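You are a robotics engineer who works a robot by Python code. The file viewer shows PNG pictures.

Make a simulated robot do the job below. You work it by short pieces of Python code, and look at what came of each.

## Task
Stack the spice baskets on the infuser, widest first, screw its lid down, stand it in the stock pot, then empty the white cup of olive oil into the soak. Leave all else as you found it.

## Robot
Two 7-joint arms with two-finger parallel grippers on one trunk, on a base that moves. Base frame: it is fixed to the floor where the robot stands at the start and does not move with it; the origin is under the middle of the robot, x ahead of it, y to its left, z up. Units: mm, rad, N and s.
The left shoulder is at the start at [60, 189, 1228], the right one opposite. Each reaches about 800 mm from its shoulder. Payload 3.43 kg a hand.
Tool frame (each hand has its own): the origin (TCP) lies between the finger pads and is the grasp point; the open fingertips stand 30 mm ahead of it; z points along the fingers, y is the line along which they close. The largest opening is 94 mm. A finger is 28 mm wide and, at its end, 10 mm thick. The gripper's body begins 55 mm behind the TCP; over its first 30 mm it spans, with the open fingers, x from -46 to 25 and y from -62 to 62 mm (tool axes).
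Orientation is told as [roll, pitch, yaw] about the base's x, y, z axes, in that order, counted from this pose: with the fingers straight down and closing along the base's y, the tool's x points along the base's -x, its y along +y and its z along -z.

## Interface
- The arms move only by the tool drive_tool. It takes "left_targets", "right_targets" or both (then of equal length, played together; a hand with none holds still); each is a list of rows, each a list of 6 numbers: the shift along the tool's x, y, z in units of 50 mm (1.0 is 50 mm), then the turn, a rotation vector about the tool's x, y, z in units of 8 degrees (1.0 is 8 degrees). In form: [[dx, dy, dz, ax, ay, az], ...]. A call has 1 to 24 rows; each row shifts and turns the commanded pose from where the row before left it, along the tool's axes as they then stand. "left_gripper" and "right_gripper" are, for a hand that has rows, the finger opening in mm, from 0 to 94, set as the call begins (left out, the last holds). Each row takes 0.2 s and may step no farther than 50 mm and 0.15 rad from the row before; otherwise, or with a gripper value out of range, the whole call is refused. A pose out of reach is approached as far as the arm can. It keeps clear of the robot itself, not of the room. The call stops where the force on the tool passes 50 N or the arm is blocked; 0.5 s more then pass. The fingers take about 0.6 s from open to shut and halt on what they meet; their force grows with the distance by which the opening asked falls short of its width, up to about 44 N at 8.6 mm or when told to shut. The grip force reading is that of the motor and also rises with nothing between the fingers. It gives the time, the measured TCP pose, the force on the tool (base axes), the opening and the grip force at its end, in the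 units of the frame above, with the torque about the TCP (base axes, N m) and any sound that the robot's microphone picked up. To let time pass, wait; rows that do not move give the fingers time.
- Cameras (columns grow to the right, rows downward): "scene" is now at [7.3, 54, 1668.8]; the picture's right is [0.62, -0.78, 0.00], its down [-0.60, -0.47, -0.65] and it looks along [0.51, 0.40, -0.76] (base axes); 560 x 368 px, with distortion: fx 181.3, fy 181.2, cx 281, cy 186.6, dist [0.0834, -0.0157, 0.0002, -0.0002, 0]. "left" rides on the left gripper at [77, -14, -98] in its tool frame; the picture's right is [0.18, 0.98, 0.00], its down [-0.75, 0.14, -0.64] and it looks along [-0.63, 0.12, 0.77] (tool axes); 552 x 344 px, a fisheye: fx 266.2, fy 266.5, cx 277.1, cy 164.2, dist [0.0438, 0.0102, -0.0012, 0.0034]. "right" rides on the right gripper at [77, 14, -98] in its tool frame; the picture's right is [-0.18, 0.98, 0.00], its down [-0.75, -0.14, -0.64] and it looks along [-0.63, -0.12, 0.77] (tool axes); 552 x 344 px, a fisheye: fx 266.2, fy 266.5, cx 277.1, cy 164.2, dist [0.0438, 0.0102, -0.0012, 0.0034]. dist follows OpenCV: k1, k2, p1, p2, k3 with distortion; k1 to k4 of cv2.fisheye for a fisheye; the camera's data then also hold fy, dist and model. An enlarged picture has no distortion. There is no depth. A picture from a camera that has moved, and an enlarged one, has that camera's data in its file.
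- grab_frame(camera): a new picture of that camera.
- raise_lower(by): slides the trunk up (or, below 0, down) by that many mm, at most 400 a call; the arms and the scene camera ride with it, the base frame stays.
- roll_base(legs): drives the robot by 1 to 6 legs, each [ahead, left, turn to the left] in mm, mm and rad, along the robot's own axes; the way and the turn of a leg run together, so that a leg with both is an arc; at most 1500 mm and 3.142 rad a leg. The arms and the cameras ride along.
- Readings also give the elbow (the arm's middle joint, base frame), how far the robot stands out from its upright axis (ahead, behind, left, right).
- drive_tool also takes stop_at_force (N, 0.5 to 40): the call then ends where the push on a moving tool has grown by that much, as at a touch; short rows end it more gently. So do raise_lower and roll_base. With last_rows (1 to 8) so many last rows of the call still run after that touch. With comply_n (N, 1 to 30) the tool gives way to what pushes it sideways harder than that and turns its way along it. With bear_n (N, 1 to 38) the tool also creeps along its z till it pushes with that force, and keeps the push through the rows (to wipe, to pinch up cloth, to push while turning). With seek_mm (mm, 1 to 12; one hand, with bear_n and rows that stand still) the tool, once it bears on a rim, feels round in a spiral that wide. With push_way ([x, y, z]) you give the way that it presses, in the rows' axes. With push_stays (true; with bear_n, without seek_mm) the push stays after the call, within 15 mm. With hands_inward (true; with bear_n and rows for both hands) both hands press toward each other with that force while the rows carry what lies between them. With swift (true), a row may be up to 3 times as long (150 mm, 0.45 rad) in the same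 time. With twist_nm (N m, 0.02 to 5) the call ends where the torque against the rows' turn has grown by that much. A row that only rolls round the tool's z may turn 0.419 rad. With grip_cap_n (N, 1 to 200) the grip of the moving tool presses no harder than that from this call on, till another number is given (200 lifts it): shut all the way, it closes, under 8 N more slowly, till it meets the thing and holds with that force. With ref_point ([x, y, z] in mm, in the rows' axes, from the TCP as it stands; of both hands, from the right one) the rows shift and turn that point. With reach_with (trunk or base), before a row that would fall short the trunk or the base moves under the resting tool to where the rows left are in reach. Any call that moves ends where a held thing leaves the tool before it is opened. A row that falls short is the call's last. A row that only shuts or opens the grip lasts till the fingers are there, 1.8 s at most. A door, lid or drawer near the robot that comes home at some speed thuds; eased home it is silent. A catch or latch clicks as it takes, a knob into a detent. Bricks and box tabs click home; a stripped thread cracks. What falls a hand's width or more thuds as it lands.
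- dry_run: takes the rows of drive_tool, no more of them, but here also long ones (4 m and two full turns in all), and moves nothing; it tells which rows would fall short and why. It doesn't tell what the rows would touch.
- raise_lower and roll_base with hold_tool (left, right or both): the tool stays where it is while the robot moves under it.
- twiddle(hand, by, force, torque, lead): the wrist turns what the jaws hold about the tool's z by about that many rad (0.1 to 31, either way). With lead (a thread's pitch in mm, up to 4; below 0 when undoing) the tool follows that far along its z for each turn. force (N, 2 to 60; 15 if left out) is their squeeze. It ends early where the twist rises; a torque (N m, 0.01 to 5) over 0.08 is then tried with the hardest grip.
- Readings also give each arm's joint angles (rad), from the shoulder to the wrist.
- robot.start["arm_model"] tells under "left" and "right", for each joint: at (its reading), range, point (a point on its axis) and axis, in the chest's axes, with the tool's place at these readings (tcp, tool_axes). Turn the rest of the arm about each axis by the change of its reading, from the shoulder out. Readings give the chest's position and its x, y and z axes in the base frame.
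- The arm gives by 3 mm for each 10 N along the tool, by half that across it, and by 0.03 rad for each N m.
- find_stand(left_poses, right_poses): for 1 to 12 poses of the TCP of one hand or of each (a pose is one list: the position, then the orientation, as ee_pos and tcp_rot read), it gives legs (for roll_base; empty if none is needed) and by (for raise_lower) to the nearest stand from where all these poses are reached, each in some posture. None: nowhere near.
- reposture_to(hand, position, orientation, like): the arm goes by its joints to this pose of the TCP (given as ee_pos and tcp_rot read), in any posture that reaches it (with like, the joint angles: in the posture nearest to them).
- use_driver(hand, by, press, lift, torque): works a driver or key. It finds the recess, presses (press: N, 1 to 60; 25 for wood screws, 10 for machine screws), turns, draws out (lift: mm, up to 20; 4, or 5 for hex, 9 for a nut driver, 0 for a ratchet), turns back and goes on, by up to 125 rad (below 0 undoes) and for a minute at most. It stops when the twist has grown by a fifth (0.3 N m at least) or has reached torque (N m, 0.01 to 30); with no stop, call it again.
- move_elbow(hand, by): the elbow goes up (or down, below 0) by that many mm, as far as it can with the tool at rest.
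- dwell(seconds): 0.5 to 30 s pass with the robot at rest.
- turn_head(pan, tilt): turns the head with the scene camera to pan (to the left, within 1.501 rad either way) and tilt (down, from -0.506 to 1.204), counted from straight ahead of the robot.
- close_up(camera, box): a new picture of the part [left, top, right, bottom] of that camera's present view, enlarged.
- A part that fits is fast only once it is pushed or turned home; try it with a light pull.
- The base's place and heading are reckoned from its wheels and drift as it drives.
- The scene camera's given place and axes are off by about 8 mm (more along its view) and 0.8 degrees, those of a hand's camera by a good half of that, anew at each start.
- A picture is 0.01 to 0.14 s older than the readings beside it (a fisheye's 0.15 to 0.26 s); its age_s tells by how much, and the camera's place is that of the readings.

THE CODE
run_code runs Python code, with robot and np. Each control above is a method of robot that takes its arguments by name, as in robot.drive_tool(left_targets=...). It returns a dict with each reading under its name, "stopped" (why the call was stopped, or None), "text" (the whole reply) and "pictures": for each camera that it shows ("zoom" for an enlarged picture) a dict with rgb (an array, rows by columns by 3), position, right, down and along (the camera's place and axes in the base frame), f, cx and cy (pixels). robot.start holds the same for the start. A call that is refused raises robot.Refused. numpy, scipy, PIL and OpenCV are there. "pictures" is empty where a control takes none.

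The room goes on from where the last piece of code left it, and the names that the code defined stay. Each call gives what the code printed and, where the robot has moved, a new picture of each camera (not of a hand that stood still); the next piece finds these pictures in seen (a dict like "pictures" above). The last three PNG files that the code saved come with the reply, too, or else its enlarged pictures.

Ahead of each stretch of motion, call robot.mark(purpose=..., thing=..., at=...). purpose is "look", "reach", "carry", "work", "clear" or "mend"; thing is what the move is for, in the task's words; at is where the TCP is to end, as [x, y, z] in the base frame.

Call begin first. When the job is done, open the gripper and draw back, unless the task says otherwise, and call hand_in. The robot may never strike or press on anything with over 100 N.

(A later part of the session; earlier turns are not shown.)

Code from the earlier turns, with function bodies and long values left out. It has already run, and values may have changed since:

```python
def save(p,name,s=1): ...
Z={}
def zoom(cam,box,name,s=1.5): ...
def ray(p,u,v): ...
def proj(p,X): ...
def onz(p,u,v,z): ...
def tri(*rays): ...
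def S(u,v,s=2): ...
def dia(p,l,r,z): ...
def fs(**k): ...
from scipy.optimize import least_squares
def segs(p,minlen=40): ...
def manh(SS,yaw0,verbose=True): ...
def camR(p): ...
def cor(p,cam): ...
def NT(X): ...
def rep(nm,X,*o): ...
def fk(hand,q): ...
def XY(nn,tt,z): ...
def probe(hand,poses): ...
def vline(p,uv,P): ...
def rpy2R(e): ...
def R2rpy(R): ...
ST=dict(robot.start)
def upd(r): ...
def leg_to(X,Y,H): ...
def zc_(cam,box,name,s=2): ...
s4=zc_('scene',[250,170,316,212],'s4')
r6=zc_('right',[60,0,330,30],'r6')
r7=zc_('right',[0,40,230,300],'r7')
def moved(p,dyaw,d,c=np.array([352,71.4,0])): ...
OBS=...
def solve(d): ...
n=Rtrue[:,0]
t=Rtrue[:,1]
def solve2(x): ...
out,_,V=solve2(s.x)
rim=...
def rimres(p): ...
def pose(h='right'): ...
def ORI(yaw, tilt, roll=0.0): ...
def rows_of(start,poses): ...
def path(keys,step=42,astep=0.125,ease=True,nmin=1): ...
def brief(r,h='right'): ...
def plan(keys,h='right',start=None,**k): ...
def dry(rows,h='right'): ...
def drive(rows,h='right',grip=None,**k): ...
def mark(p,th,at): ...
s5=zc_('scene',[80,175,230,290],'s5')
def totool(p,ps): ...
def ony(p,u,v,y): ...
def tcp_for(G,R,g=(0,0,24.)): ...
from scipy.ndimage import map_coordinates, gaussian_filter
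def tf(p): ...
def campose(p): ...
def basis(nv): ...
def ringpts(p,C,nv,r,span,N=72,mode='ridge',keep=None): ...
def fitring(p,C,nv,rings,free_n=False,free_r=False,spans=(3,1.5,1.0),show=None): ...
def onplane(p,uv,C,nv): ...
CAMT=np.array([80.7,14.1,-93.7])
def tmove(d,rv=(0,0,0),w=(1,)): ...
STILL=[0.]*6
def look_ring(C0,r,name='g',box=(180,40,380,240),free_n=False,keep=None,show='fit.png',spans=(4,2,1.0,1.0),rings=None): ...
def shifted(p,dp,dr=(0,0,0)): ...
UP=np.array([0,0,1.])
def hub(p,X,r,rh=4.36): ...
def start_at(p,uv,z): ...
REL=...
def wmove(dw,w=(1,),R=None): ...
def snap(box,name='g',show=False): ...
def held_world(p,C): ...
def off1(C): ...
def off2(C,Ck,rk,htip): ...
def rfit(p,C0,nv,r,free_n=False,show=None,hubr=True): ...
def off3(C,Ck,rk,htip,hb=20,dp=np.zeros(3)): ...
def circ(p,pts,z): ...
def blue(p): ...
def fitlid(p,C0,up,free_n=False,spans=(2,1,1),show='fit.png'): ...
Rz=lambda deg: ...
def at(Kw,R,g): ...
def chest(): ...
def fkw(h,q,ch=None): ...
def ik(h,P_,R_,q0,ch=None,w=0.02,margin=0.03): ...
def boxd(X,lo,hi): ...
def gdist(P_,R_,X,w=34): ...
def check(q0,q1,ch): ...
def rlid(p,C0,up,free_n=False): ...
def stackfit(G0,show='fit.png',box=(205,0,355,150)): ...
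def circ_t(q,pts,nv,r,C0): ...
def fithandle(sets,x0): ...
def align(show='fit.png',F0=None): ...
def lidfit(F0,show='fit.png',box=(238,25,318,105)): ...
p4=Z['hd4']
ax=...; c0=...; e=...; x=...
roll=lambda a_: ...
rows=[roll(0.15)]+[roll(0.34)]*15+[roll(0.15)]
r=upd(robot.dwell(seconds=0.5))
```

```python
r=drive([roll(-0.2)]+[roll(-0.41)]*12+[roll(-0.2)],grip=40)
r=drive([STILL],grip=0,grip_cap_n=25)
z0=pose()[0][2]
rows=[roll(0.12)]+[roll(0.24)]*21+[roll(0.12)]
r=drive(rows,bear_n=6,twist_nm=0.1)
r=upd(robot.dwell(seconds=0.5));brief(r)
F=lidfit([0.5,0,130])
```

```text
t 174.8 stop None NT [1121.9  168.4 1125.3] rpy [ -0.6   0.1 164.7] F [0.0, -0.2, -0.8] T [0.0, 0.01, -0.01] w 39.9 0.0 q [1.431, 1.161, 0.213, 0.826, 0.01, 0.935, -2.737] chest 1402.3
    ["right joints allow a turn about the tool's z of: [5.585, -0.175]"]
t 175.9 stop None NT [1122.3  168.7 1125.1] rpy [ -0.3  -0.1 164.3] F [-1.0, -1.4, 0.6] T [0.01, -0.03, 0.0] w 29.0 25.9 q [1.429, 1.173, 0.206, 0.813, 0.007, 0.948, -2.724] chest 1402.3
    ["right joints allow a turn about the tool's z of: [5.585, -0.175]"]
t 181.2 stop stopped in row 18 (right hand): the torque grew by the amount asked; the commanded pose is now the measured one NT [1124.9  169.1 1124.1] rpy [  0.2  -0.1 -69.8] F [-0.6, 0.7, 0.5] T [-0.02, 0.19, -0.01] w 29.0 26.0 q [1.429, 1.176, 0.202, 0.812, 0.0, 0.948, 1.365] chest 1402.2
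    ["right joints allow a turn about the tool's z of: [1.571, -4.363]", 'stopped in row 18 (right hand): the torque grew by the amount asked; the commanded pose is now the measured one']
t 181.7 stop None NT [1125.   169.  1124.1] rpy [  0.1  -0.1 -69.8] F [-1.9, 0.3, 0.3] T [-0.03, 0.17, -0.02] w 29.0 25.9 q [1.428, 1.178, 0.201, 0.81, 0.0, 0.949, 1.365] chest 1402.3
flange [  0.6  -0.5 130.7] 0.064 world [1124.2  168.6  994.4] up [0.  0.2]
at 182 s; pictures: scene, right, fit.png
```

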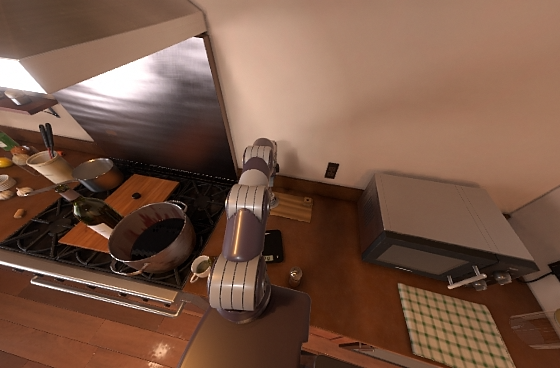

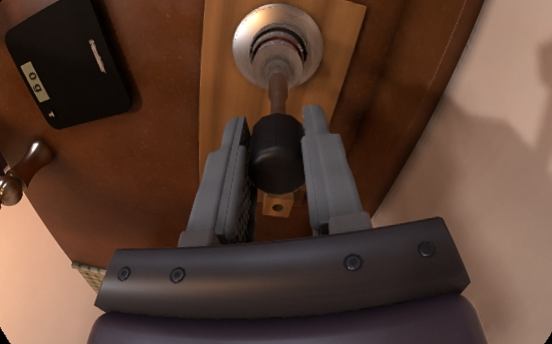

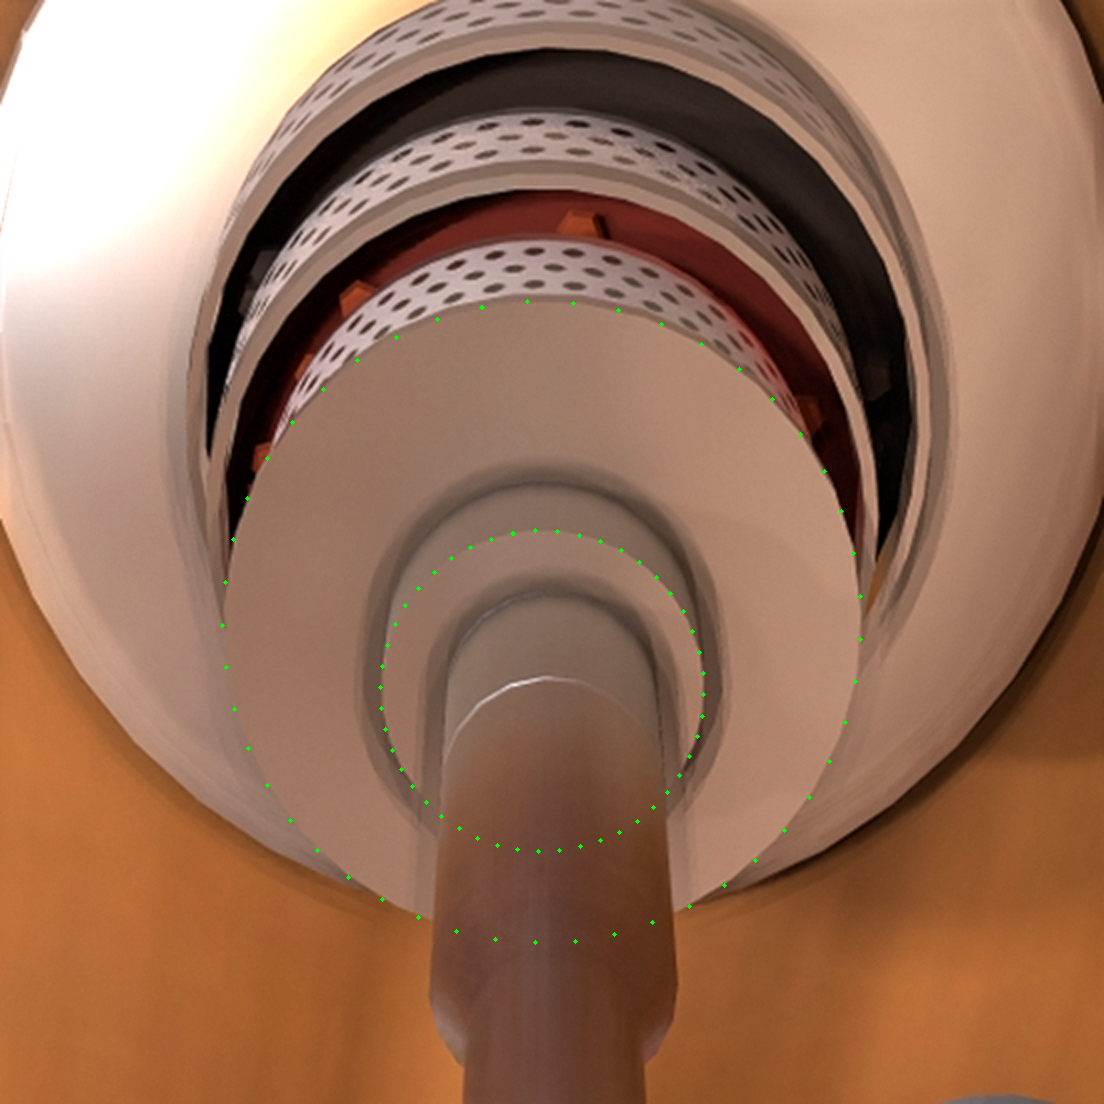

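```python
def unwrap(name):
    p=snap([225,0,335,100],name);Pc,Rc=campose(p);q=tf(p);up=Rc.T@UP
    ang=np.radians(np.arange(0,360,0.25));out=[]
    for r_,h in [(x_,-24.5-0) for x_ in np.linspace(20,24.5,25)]+[(x_,-44.5) for x_ in np.linspace(24,29,25)]+[(x_,-64.5) for x_ in np.linspace(44,51,40)]:
        X=F+h*up+(np.outer(np.cos(ang),n)+np.outer(np.sin(ang),t))@Rc*r_;uv=proj(q,X)
        row=np.stack([map_coordinates(p['rgb'][...,k].astype(float),[uv[:,1],uv[:,0]],order=1) for k in range(3)],-1)
        row[((X-F-h*up)[:,0]<0)]=0;out.append(row)
    return np.clip(np.array(out)*1.5,0,255).astype(np.uint8)
U0=unwrap('u0');y0=ST['right_tcp_rot'][2]
r=drive([STILL]*4,grip=0,grip_cap_n=200,bear_n=25)
r=drive([roll(0.06)]*22,bear_n=25,twist_nm=0.4)
print('turned',np.degrees(y0-ST['right_tcp_rot'][2]))
r=upd(robot.dwell(seconds=0.5));brief(r)
F=lidfit(F)
U1=unwrap('u1');save(np.vstack([U0,U1]),'unw.png')
```

```text
t 182.7 stop None NT [1125.   168.9 1124. ] rpy [  0.4   0.  -69.7] F [-2.4, 1.9, 23.3] T [-0.14, 0.55, 0.01] w 28.9 42.8 q [1.429, 1.204, 0.188, 0.784, 0.002, 0.962, 1.363] chest 1400.7
    ["right joints allow a turn about the tool's z of: [1.571, -4.363]"]
t 187.5 stop None NT [1124.6  167.6 1123.5] rpy [   0.2    0.5 -144.7] F [0.0, -0.6, 23.5] T [-0.09, 0.41, 0.17] w 28.9 42.9 q [1.428, 1.203, 0.19, 0.784, -0.002, 0.956, 2.676] chest 1400.5
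    ["right joints allow a turn about the tool's z of: [0.175, -5.585]"]
turned 74.94287960311166
t 188.1 stop None NT [1124.5  167.6 1123.5] rpy [   0.2    0.6 -145. ] F [-0.5, 0.5, 23.8] T [-0.07, 0.39, 0.07] w 28.9 43.3 q [1.428, 1.203, 0.19, 0.782, 0.0, 0.956, 2.679] chest 1400.5
flange [ -1.5  -0.7 131.2] 0.065 world [1125.3  167.3  993.9] up [0.5 0.3]
at 188 s; pictures: scene, right, left, fit.png, unw.png
```

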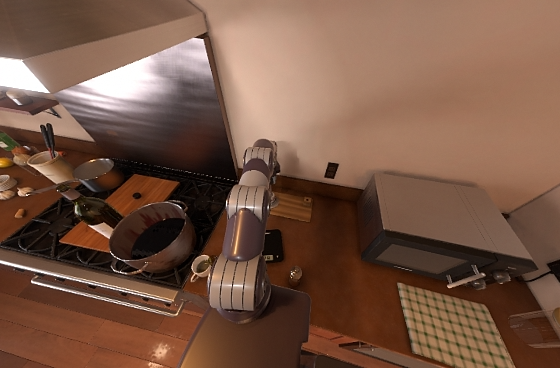

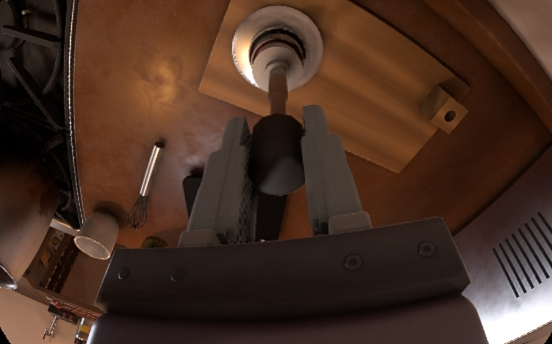

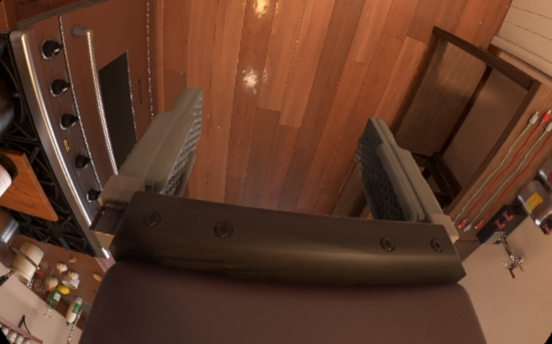

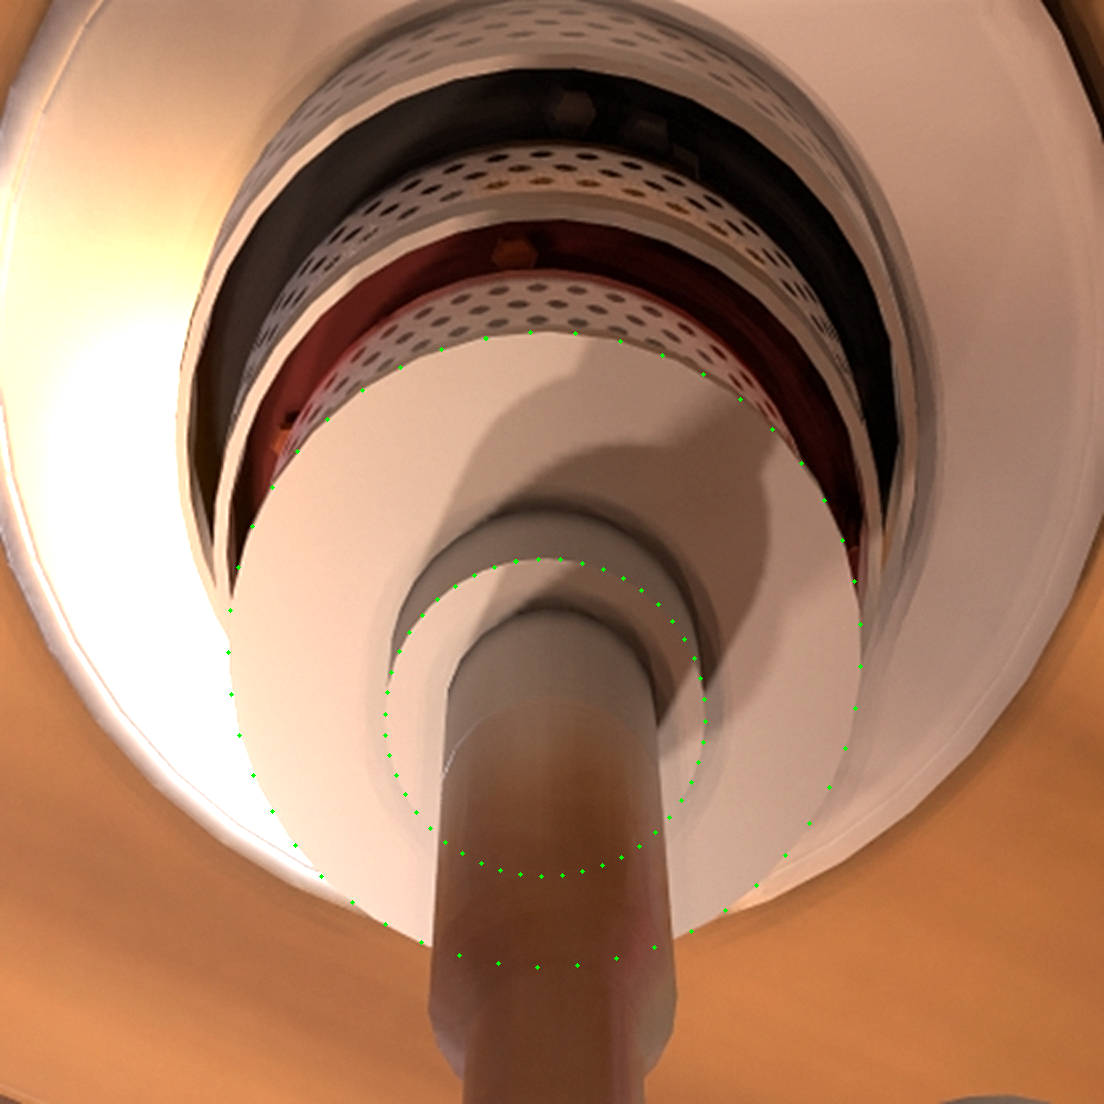

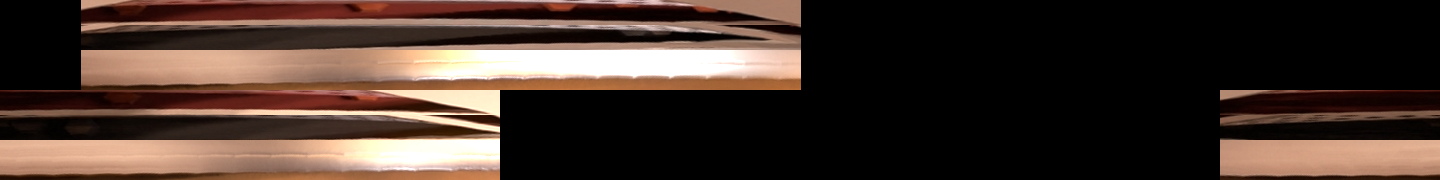

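```python
r=drive(tmove([0,0,-6.5],w=(1,1)))
r=drive([STILL],grip=39)
r=drive([roll(-0.2)]+[roll(-0.41)]*8+[roll(-0.19)])
r=drive([STILL],grip=0)
r=drive([STILL]*3,bear_n=22)
y0=ST['right_tcp_rot'][2]
r=drive([roll(0.07)]*24,bear_n=22,twist_nm=0.4)
print('turned',np.degrees(y0-ST['right_tcp_rot'][2]))
r=upd(robot.dwell(seconds=0.5));brief(r)
F=lidfit([0,0,130.5])
U2=unwrap('u2');save(np.vstack([U0,U1,U2]),'unw.png')
```

```text
t 188.8 stop None NT [1124.6  167.6 1123.5] rpy [   0.2    0.6 -145.1] F [-0.1, 0.3, 14.1] T [0.02, 0.25, 0.04] w 28.9 43.5 q [1.429, 1.189, 0.199, 0.798, 0.0, 0.946, 2.679] chest 1402.3
    ["right joints allow a turn about the tool's z of: [0.175, -5.585]"]
t 190.2 stop None NT [1128.2  168.9 1123.1] rpy [   0.3    0.3 -145.1] F [-0.6, 0.3, -0.3] T [0.02, -0.01, -0.02] w 38.9 0.0 q [1.428, 1.185, 0.197, 0.799, -0.002, 0.951, 2.683] chest 1402.1
    ["right joints allow a turn about the tool's z of: [0.175, -5.585]"]
t 192.7 stop None NT [1124.1  167.6 1115.2] rpy [-0.2 -0.4 65.2] F [0.0, -0.4, 0.2] T [-0.01, -0.01, 0.02] w 38.9 0.0 q [1.431, 1.196, 0.206, 0.796, 0.003, 0.937, -0.995] chest 1402.1
    ["right joints allow a turn about the tool's z of: [4.014, -1.92]"]
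t 193.2 stop None NT [1124.2  168.  1115.1] rpy [-0.3 -0.1 65.4] F [-1.4, 0.8, 0.1] T [0.09, -0.03, 0.04] w 28.9 43.8 q [1.428, 1.199, 0.204, 0.792, -0.002, 0.941, -0.99] chest 1402.1
    ["right joints allow a turn about the tool's z of: [4.014, -1.92]"]
t 194.0 stop None NT [1123.9  168.  1115. ] rpy [-0.3  0.  65.3] F [0.4, -1.3, 20.9] T [0.03, 0.33, 0.0] w 28.9 44.0 q [1.428, 1.22, 0.192, 0.771, -0.003, 0.953, -0.99] chest 1401.5
    ["right joints allow a turn about the tool's z of: [4.014, -1.92]"]
t 199.2 stop None NT [1125.2  168.  1113.4] rpy [  0.1  -0.8 -30.6] F [-1.4, -1.3, 19.9] T [-0.16, 0.08, 0.32] w 29.3 44.1 q [1.426, 1.22, 0.195, 0.771, -0.009, 0.942, 0.691] chest 1401.2
    ["right joints allow a turn about the tool's z of: [2.269, -3.665]"]
turned 95.9131349048998
t 199.7 stop None NT [1125.3  168.  1113.4] rpy [  0.1  -0.8 -30.7] F [-1.8, -0.9, 19.2] T [-0.12, 0.08, 0.22] w 29.1 44.4 q [1.426, 1.222, 0.195, 0.77, -0.009, 0.942, 0.693] chest 1401.2
flange [  3.9  -0.1 121.1] 0.057 world [1123.   167.7  993.2] up [-0.8  0.2]
at 200 s; pictures: scene, right, fit.png, unw.png
```

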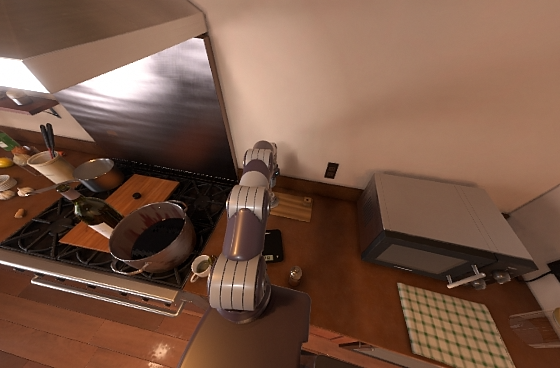

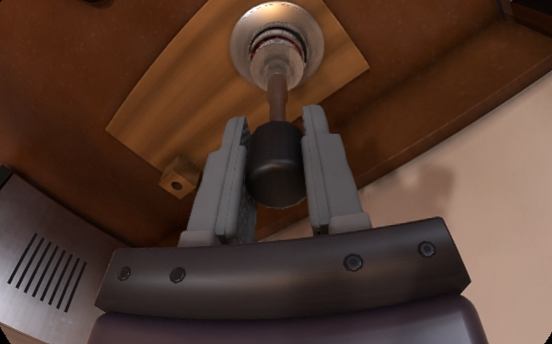

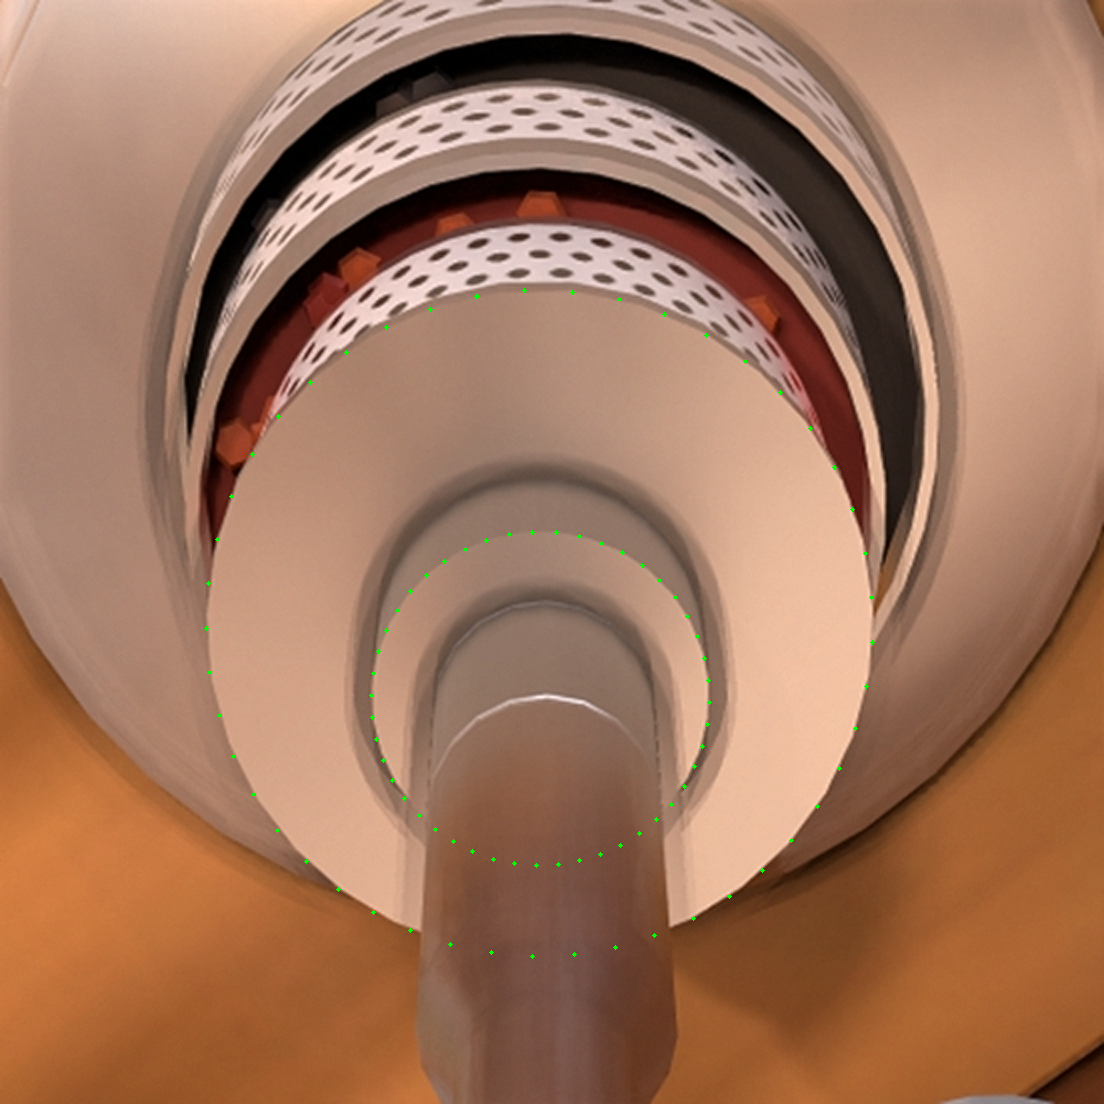

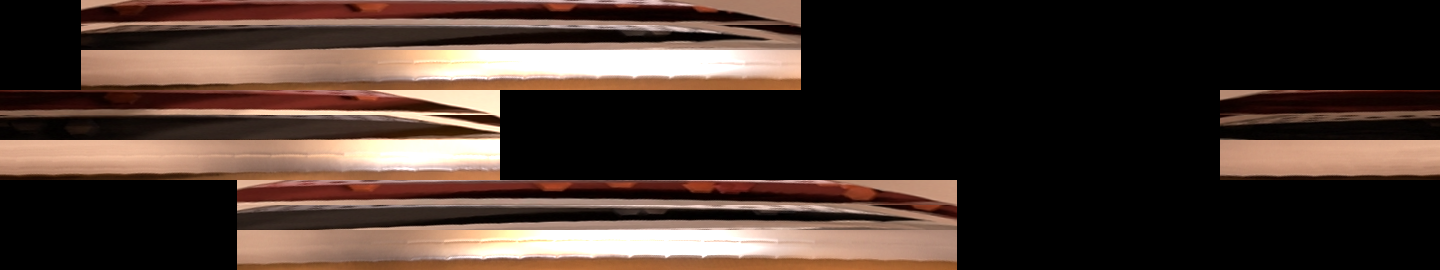

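```python
y0=ST['right_tcp_rot'][2]
r=drive([roll(0.07)]*22,bear_n=27,twist_nm=0.3)
print('turned',np.degrees(y0-ST['right_tcp_rot'][2]))
r=upd(robot.dwell(seconds=0.5));brief(r)
F=lidfit([1,0,121])
U3=unwrap('u3');save(np.vstack([U0,U1,U2,U3]),'unw.png')
```

```text
t 206.6 stop None NT [1125.9  167.5 1094.5] rpy [   0.4    0.3 -118.5] F [0.7, -2.0, 23.8] T [-0.06, 0.38, 0.43] w 29.2 44.1 q [1.429, 1.281, 0.187, 0.731, 0.0, 0.935, 2.217] chest 1401.2
    ["right joints allow a turn about the tool's z of: [0.698, -5.236]"]
turned 87.83442999355519
t 207.1 stop None NT [1125.9  167.5 1094.5] rpy [   0.4    0.3 -118.8] F [-0.5, -2.5, 23.8] T [-0.04, 0.35, 0.37] w 29.1 44.6 q [1.429, 1.281, 0.187, 0.731, 0.0, 0.935, 2.218] chest 1401.2
flange [  0.5   0.6 113. ] 0.213 world [1125.7  167.   982.5] up [0.4 0.4]
at 207 s; pictures: scene, right, fit.png, unw.png
```

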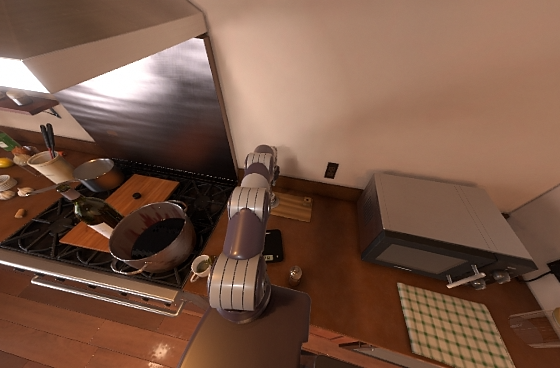

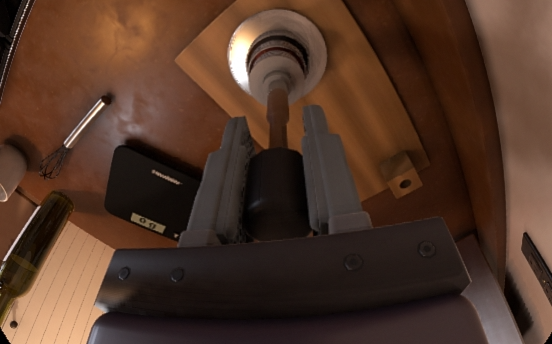

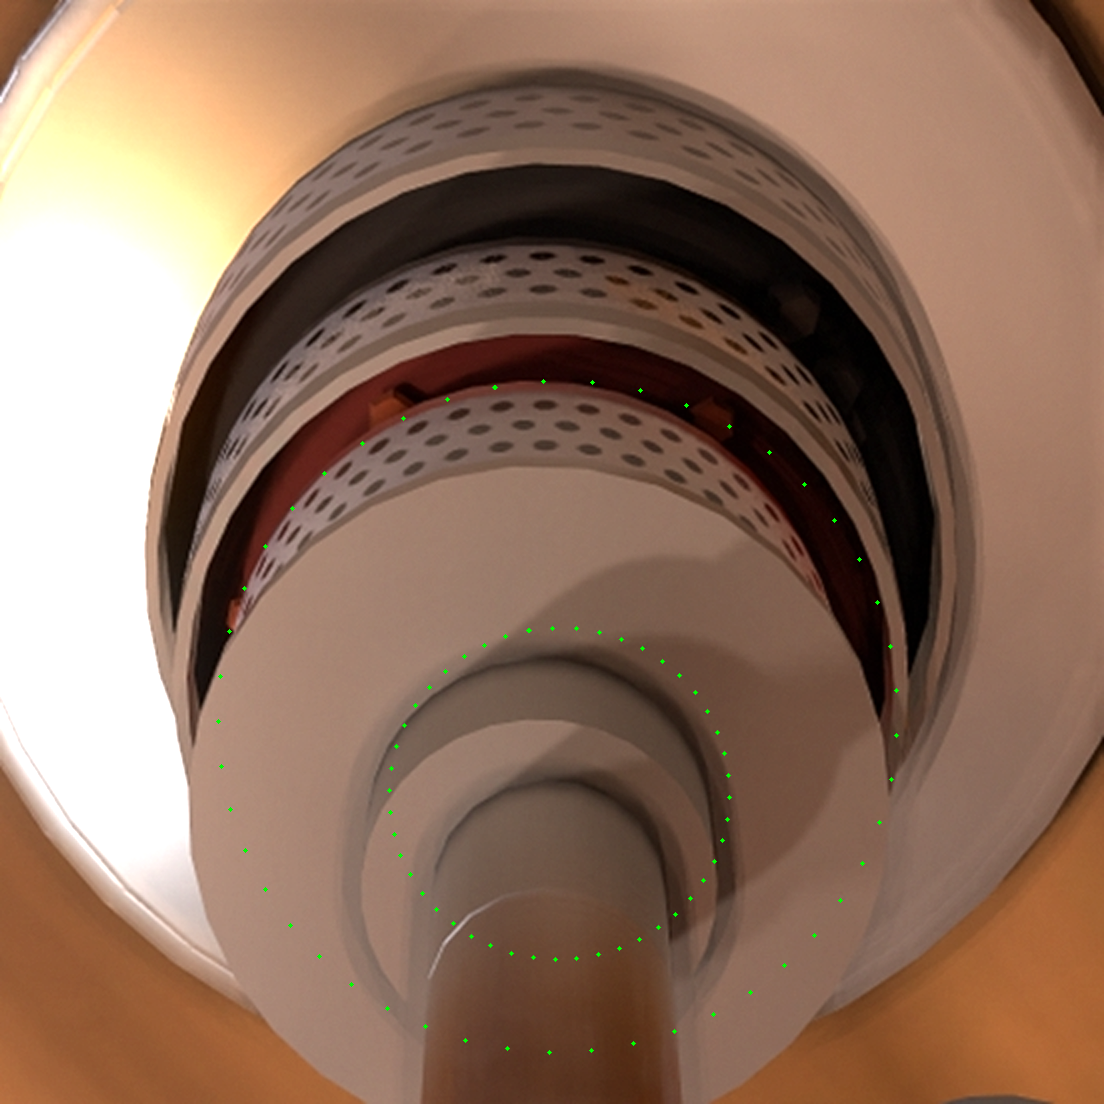

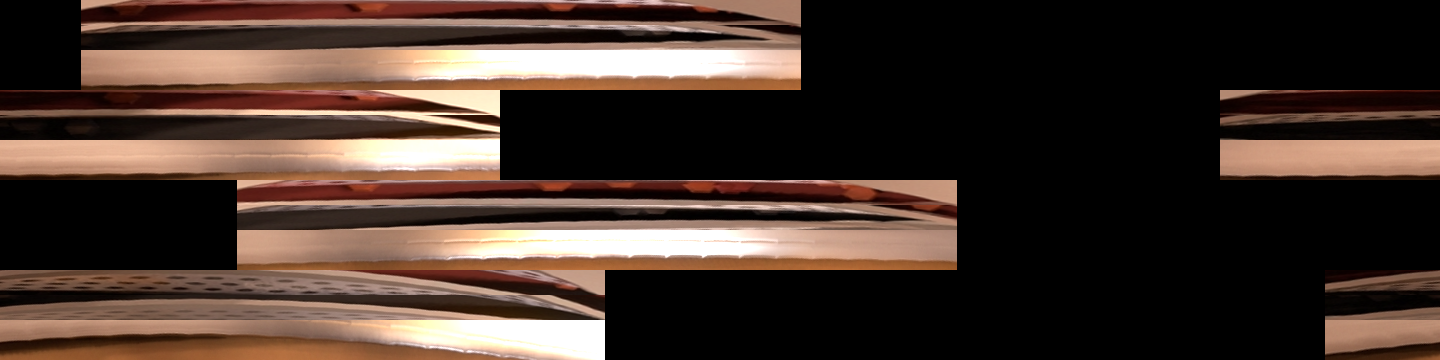

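```python
s8=zc_('scene',[95,185,230,295],'s8')
s9=zc_('scene',[0,0,240,160],'s9')
w1=snap([0,90,110,290],'w1',show=True)
```

```text
at 207 s; pictures: s8.png, s9.png, w1.png
```

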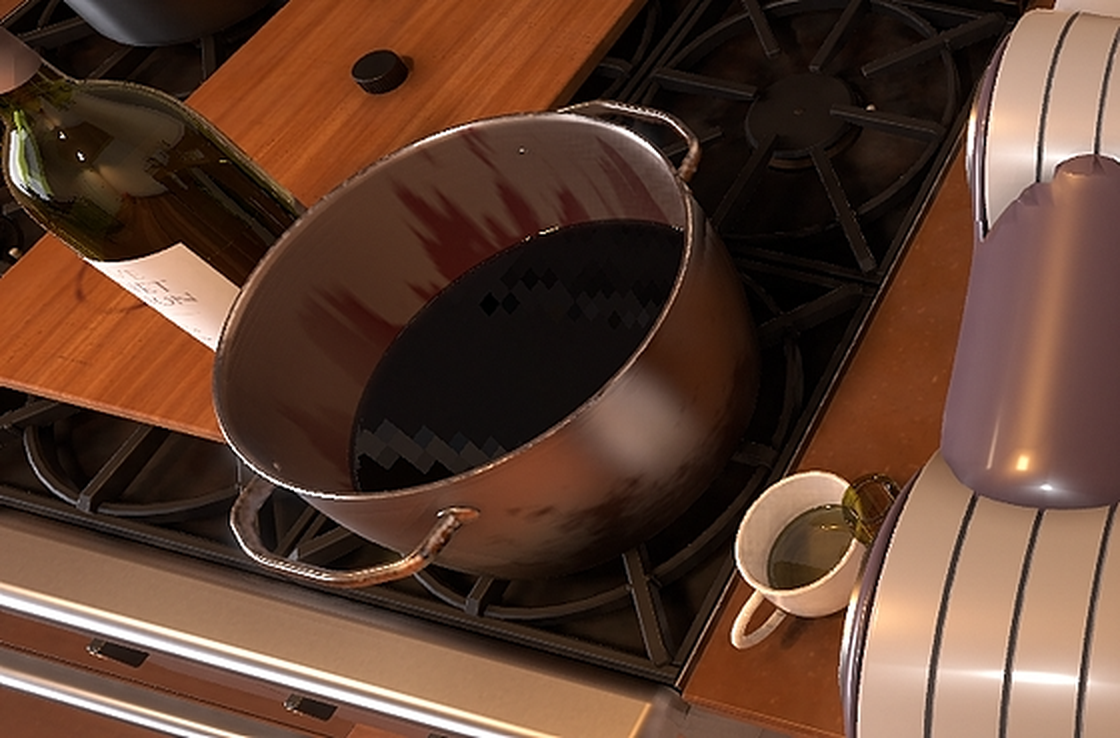

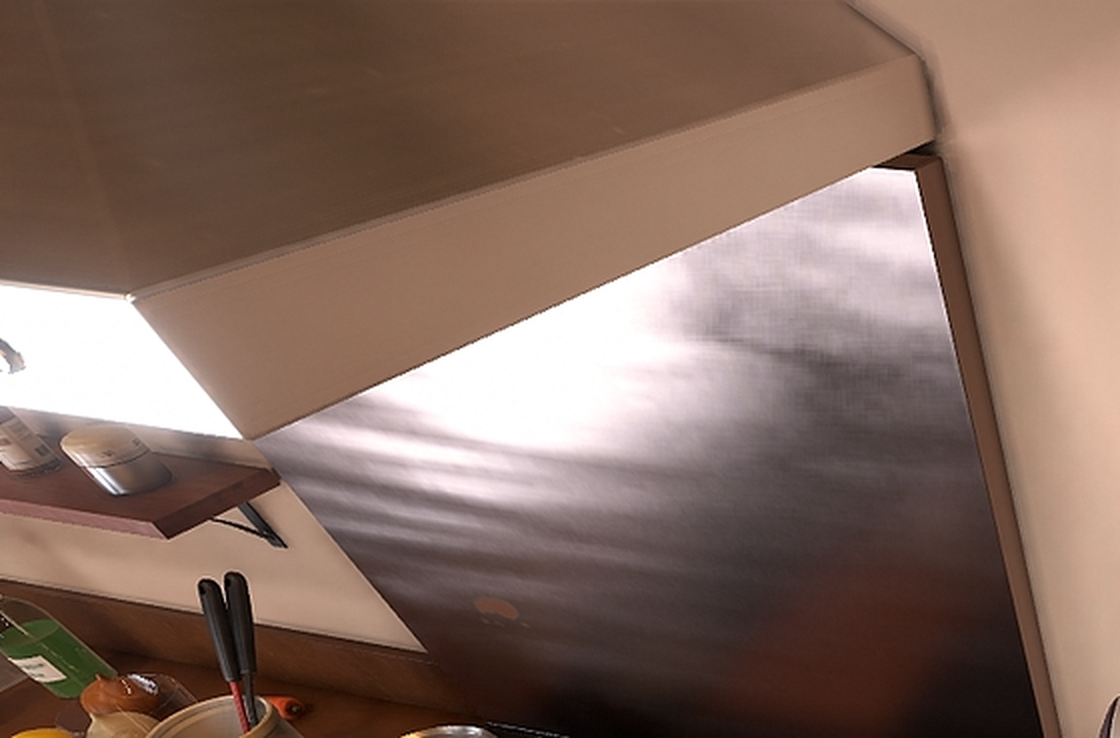

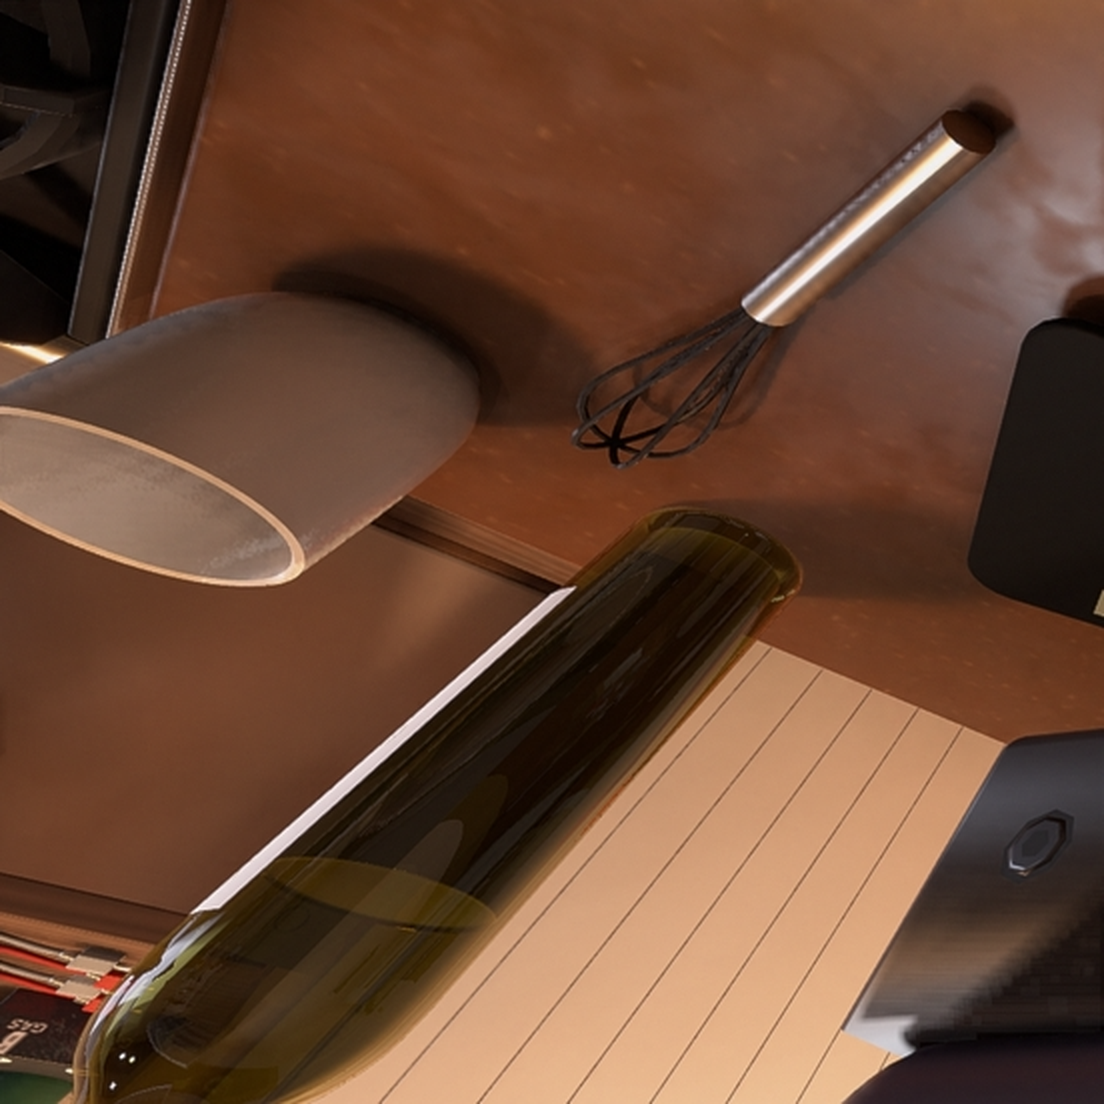

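```python
O=XY(1088.5,-35,944.5)
known={'post top':O+REL['top'],'post foot':O+REL['foot']-[0,0,1],'red':O+REL['red'],'green':O+REL['green'],'black':O,'lid':O+REL['lid'],'bc2':O+XY(116.1,269.3,-19.7)}
def res(x):
    q=shifted(s4,camR(s4)@x);return np.concatenate([proj(q,X)[0]-S(*OBS[k][1][1:]) for k,X in known.items()])
s_=least_squares(res,[0,0,10.]);print('scene offset',s_.x,np.abs(s_.fun).max());SOFF=s_.x
def sc_fix(p): return shifted(p,camR(p)@SOFF)
def rc_fix(p): return shifted(p,campose(p)[1]@(CAMT-[77,14,-98]))
s5c,s8c,s9c,w1c=sc_fix(s5),sc_fix(s8),sc_fix(s9),rc_fix(w1);r7c=rc_fix(r7);r6c=rc_fix(r6)
def fitc(sets,x0):
    def f(x): return [np.linalg.norm(onz(p,*S(*u),x[2])[:2]-x[:2])-x[3] for p,pts in sets for u in pts]
    s=least_squares(f,x0);return s.x,np.abs(s.fun).max()
pot5=[(181,390),(195,320),(235,255),(300,193),(380,142),(470,112),(550,106),(620,125),(665,165),(682,220),(668,290),(620,360),(550,418),(470,461),(390,486),(310,493),(240,478),(195,440)]
pot8=[(213,375),(232,305),(275,240),(340,183),(420,139),(510,115),(590,117),(650,145),(685,190),(690,250),(665,320),(610,385),(530,443),(440,482),(350,498),(280,486),(232,447)]
x,e=fitc([(s5c,pot5),(s8c,pot8),(r7c,rim['r7'])],[640,700,1115,125]);print('pot',NT(x[:3]),x[3],e);POT=x
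x,e=fitc([(s5c,pot5),(s8c,pot8),(V['rr'],rim['rr']),(V['c'],rim['c'])],[640,700,1115,125]);print('pot alt',NT(x[:3]),x[3],e)
liq=[(355,485),(356,420),(385,355),(440,292),(520,243),(600,221),(680,226)]
for z in (960,980,1000,1020,1040): c_,r_,e=circ(s8c,liq,z);print('liq',z,NT(c_),round(r_,1),round(e,1),np.mean([np.linalg.norm(onz(s8c,*S(*u),z)[:2]-POT[:2]) for u in liq]).round(1))
cup8=[(735,548),(745,510),(770,483),(805,471),(840,478),(790,591),(755,583),(825,580)]
cupw=[(0,408),(60,412),(150,440),(230,485),(285,530),(304,565),(280,584),(220,584),(130,565),(50,535)]
cupr=[(620,335),(640,312),(680,311),(725,335),(753,378),(748,410),(715,420),(670,405),(630,368)]
x,e=fitc([(s8c,cup8),(w1c,cupw),(r7c,cupr)],[605,472,998,40]);print('cup',NT(x[:3]),x[3],e);CUP=x
print('handle tip',*(lambda o:(NT(o[0]),o[1]))(tri(ray(s8c,*S(735,643)),ray(r7c,*S(821,349)))))
print('bottle',*(lambda o:(NT(o[0]),o[1]))(tri(ray(s5c,*S(859,492)),ray(r7c,*S(131,323)))))
def onn(p,u,v,nn):
    o,d=ray(p,*S(u,v));return o+d*(nn-o@n)/(d@n)
hb=onn(s9c,937,142,1280);print('hood back corner',NT(hb),'front corner',NT(onz(s9c,*S(252,440),hb[2])))
print('wine neck',NT(onz(s8c,*S(10,60),1150)),'pot handle',NT(onz(s8c,*S(290,575),1105)),NT(onz(s8c,*S(670,115),1105)))
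```

```text
scene offset [ 2.   4.3 24.4] 0.793494309755701
pot [ 743.5  571.8 1121.6] 130.8408961639741 5.142125665750939
pot alt [ 742.1  571.5 1122.7] 129.9592311873367 6.525335423926464
liq 960 [754.4 592.5 960. ] 131.5 1.1 148.1
liq 980 [748.1 578.4 980. ] 128.5 1.1 133.9
liq 1000 [ 741.9  564.3 1000. ] 125.4 1.1 120.4
liq 1020 [ 735.6  550.2 1020. ] 122.4 1.1 107.9
liq 1040 [ 729.3  536.1 1040. ] 119.3 1.0 96.7
cup [685.2 361.8 991.3] 38.899055033255806 3.4001764297896386
handle tip [623.1 382.4 950.9] [0.7, 0.7]
bottle [ 658.   242.2 1192.9] [2.1, 2.1]
hood back corner [1280.   426.8 1664.4] front corner [ 733.5  434.9 1664.4]
wine neck [ 810.5  946.4 1150. ] pot handle [ 576.5  560.2 1105. ] [ 897.2  533.6 1105. ]
at 207 s; pictures: none, as the robot has not moved
```

```python
oil=[(768,572),(772,545),(795,518),(825,505),(843,505),(785,588)]
for z in (935,945,955,965): c_,r_,e=circ(s8c,oil,z);print('oil',z,NT(c_),round(r_,1),round(e,1))
PC=NT(POT[:3]);CU=NT(CUP[:3])
def CORI(head,p,roll): return ORI(head,90-p,180+roll)   # camera up at roll 0
print(np.round(NT(CORI(0,15,0)[:,0]),2),np.round(NT(CORI(0,15,0)[:,2]),2),np.round(NT(CORI(0,15,90)[:,0]),2))
GC=np.array([0,0,18.])
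def seq(h,hg,hp,sgn,cp_,q0,dz=0):
    ch=(chest()[0]+[0,0,dz],chest()[1]);q=np.array(q0,float);out=[]
    for nm,X,R_ in [('pre',XY(685,362,965)-CORI(hg,15,0)[:,2]*80,CORI(hg,15,0)),('grasp',XY(685,362,953),CORI(hg,15,0)),('lift',XY(675,385,1210),CORI(hg,15,0)),('over',XY(*cp_,1210),CORI(hp,15,0)),('60',XY(*cp_,1210),CORI(hp,12,60*sgn)),('130',XY(*cp_,1225),CORI(hp,10,130*sgn))]:
        q,e=ik(h,X-R_@GC,R_,q,ch);el=NT(fkw(h,q,ch)[2][3]);out.append((nm,np.round(q,2).tolist(),round(e,1),el.round().tolist()))
    return out
for h,hg,hp,sg,cp_,q0s in [('right',-10,10,-1,(745,535),[[-.2,1,.5,1.5,s5_,-1.2,s7_] for s5_ in (2,-2) for s7_ in (-1.5,1.5)]),('left',-10,25,-1,(745,535),[[-.8,1,.5,1.5,s5_,-1,s7_] for s5_ in (1,-1) for s7_ in (-2,2)])]:
    for q0 in q0s:
        o=seq(h,hg,hp,sg,cp_,q0)
        if o[1][2]<1:
            print(h);[print('  ',x) for x in o];break
```

```text
oil 935 [691.2 367.7 935. ] 30.2 1.7
oil 945 [688.9 363.4 945. ] 29.9 1.7
oil 955 [686.6 359.  955. ] 29.5 1.7
oil 965 [684.2 354.7 965. ] 29.2 1.7
[0.3 0.  1. ] [ 1.  -0.  -0.3] [ 0. -1.  0.]
right
   ('pre', [-0.5, 1.55, 0.5, 0.87, 2.28, -1.45, 2.97], np.float64(0.0), [441.0, 332.0, 1300.0])
   ('grasp', [-0.32, 1.54, 0.81, 0.6, 2.1, -1.4, 2.97], np.float64(0.0), [499.0, 319.0, 1270.0])
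   ('lift', [-0.32, 0.57, 0.9, 1.38, 2.12, -1.45, 2.89], np.float64(0.0), [498.0, 318.0, 1517.0])
   ('over', [-0.1, 0.73, 0.78, 1.18, 1.63, -1.31, 2.67], np.float64(0.0), [549.0, 349.0, 1496.0])
   ('60', [-0.11, 0.83, 0.64, 1.27, 1.6, -1.35, 1.68], np.float64(0.0), [546.0, 361.0, 1492.0])
   ('130', [-0.11, 0.87, 0.5, 1.4, 1.58, -1.39, 0.49], np.float64(0.0), [544.0, 366.0, 1502.0])
left
   ('pre', [-0.54, 1.63, 0.34, 0.95, -1.27, -1.24, -2.92], np.float64(0.0), [349.0, 333.0, 1300.0])
   ('grasp', [-0.72, 1.93, 0.13, 0.65, -1.18, -1.11, -2.73], np.float64(0.0), [378.0, 289.0, 1241.0])
   ('lift', [-0.66, 1.0, 0.25, 1.5, -1.22, -1.15, -2.76], np.float64(0.0), [380.0, 316.0, 1505.0])
   ('over', [-0.78, 1.21, 0.12, 1.16, -0.55, -0.72, -2.8], np.float64(0.0), [416.0, 306.0, 1461.0])
   ('60', [-0.77, 1.25, 0.08, 1.18, -0.52, -0.79, -1.79], np.float64(0.0), [417.0, 308.0, 1454.0])
   ('130', [-0.77, 1.25, 0.04, 1.22, -0.51, -0.82, -0.58], np.float64(0.0), [417.0, 307.0, 1463.0])
at 207 s; pictures: none, as the robot has not moved
```

```python
GB=np.array([0,0,170.])
mark('carry','infuser',XY(739,558,1095))
r=drive(tmove([0,0,-62],rv=(0,0,-1),w=(1,1.5,2,2.5,2,1))+[STILL]*4)
p=snap([215,0,345,130],'lift',show=True)
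sl=zc_('scene',[240,165,300,225],'sl')
```

```text
t 209.2 stop None NT [1123.9  167.2 1142.2] rpy [   0.4    0.3 -118.8] F [-0.3, 0.1, -6.3] T [0.02, -0.01, 0.03] w 29.1 44.1 q [1.429, 1.119, 0.216, 0.841, 0.002, 0.953, 2.218] chest 1401.3
    ["right joints allow a turn about the tool's z of: [0.698, -5.236]"]
at 209 s; pictures: scene, right, left, lift.png, sl.png
```

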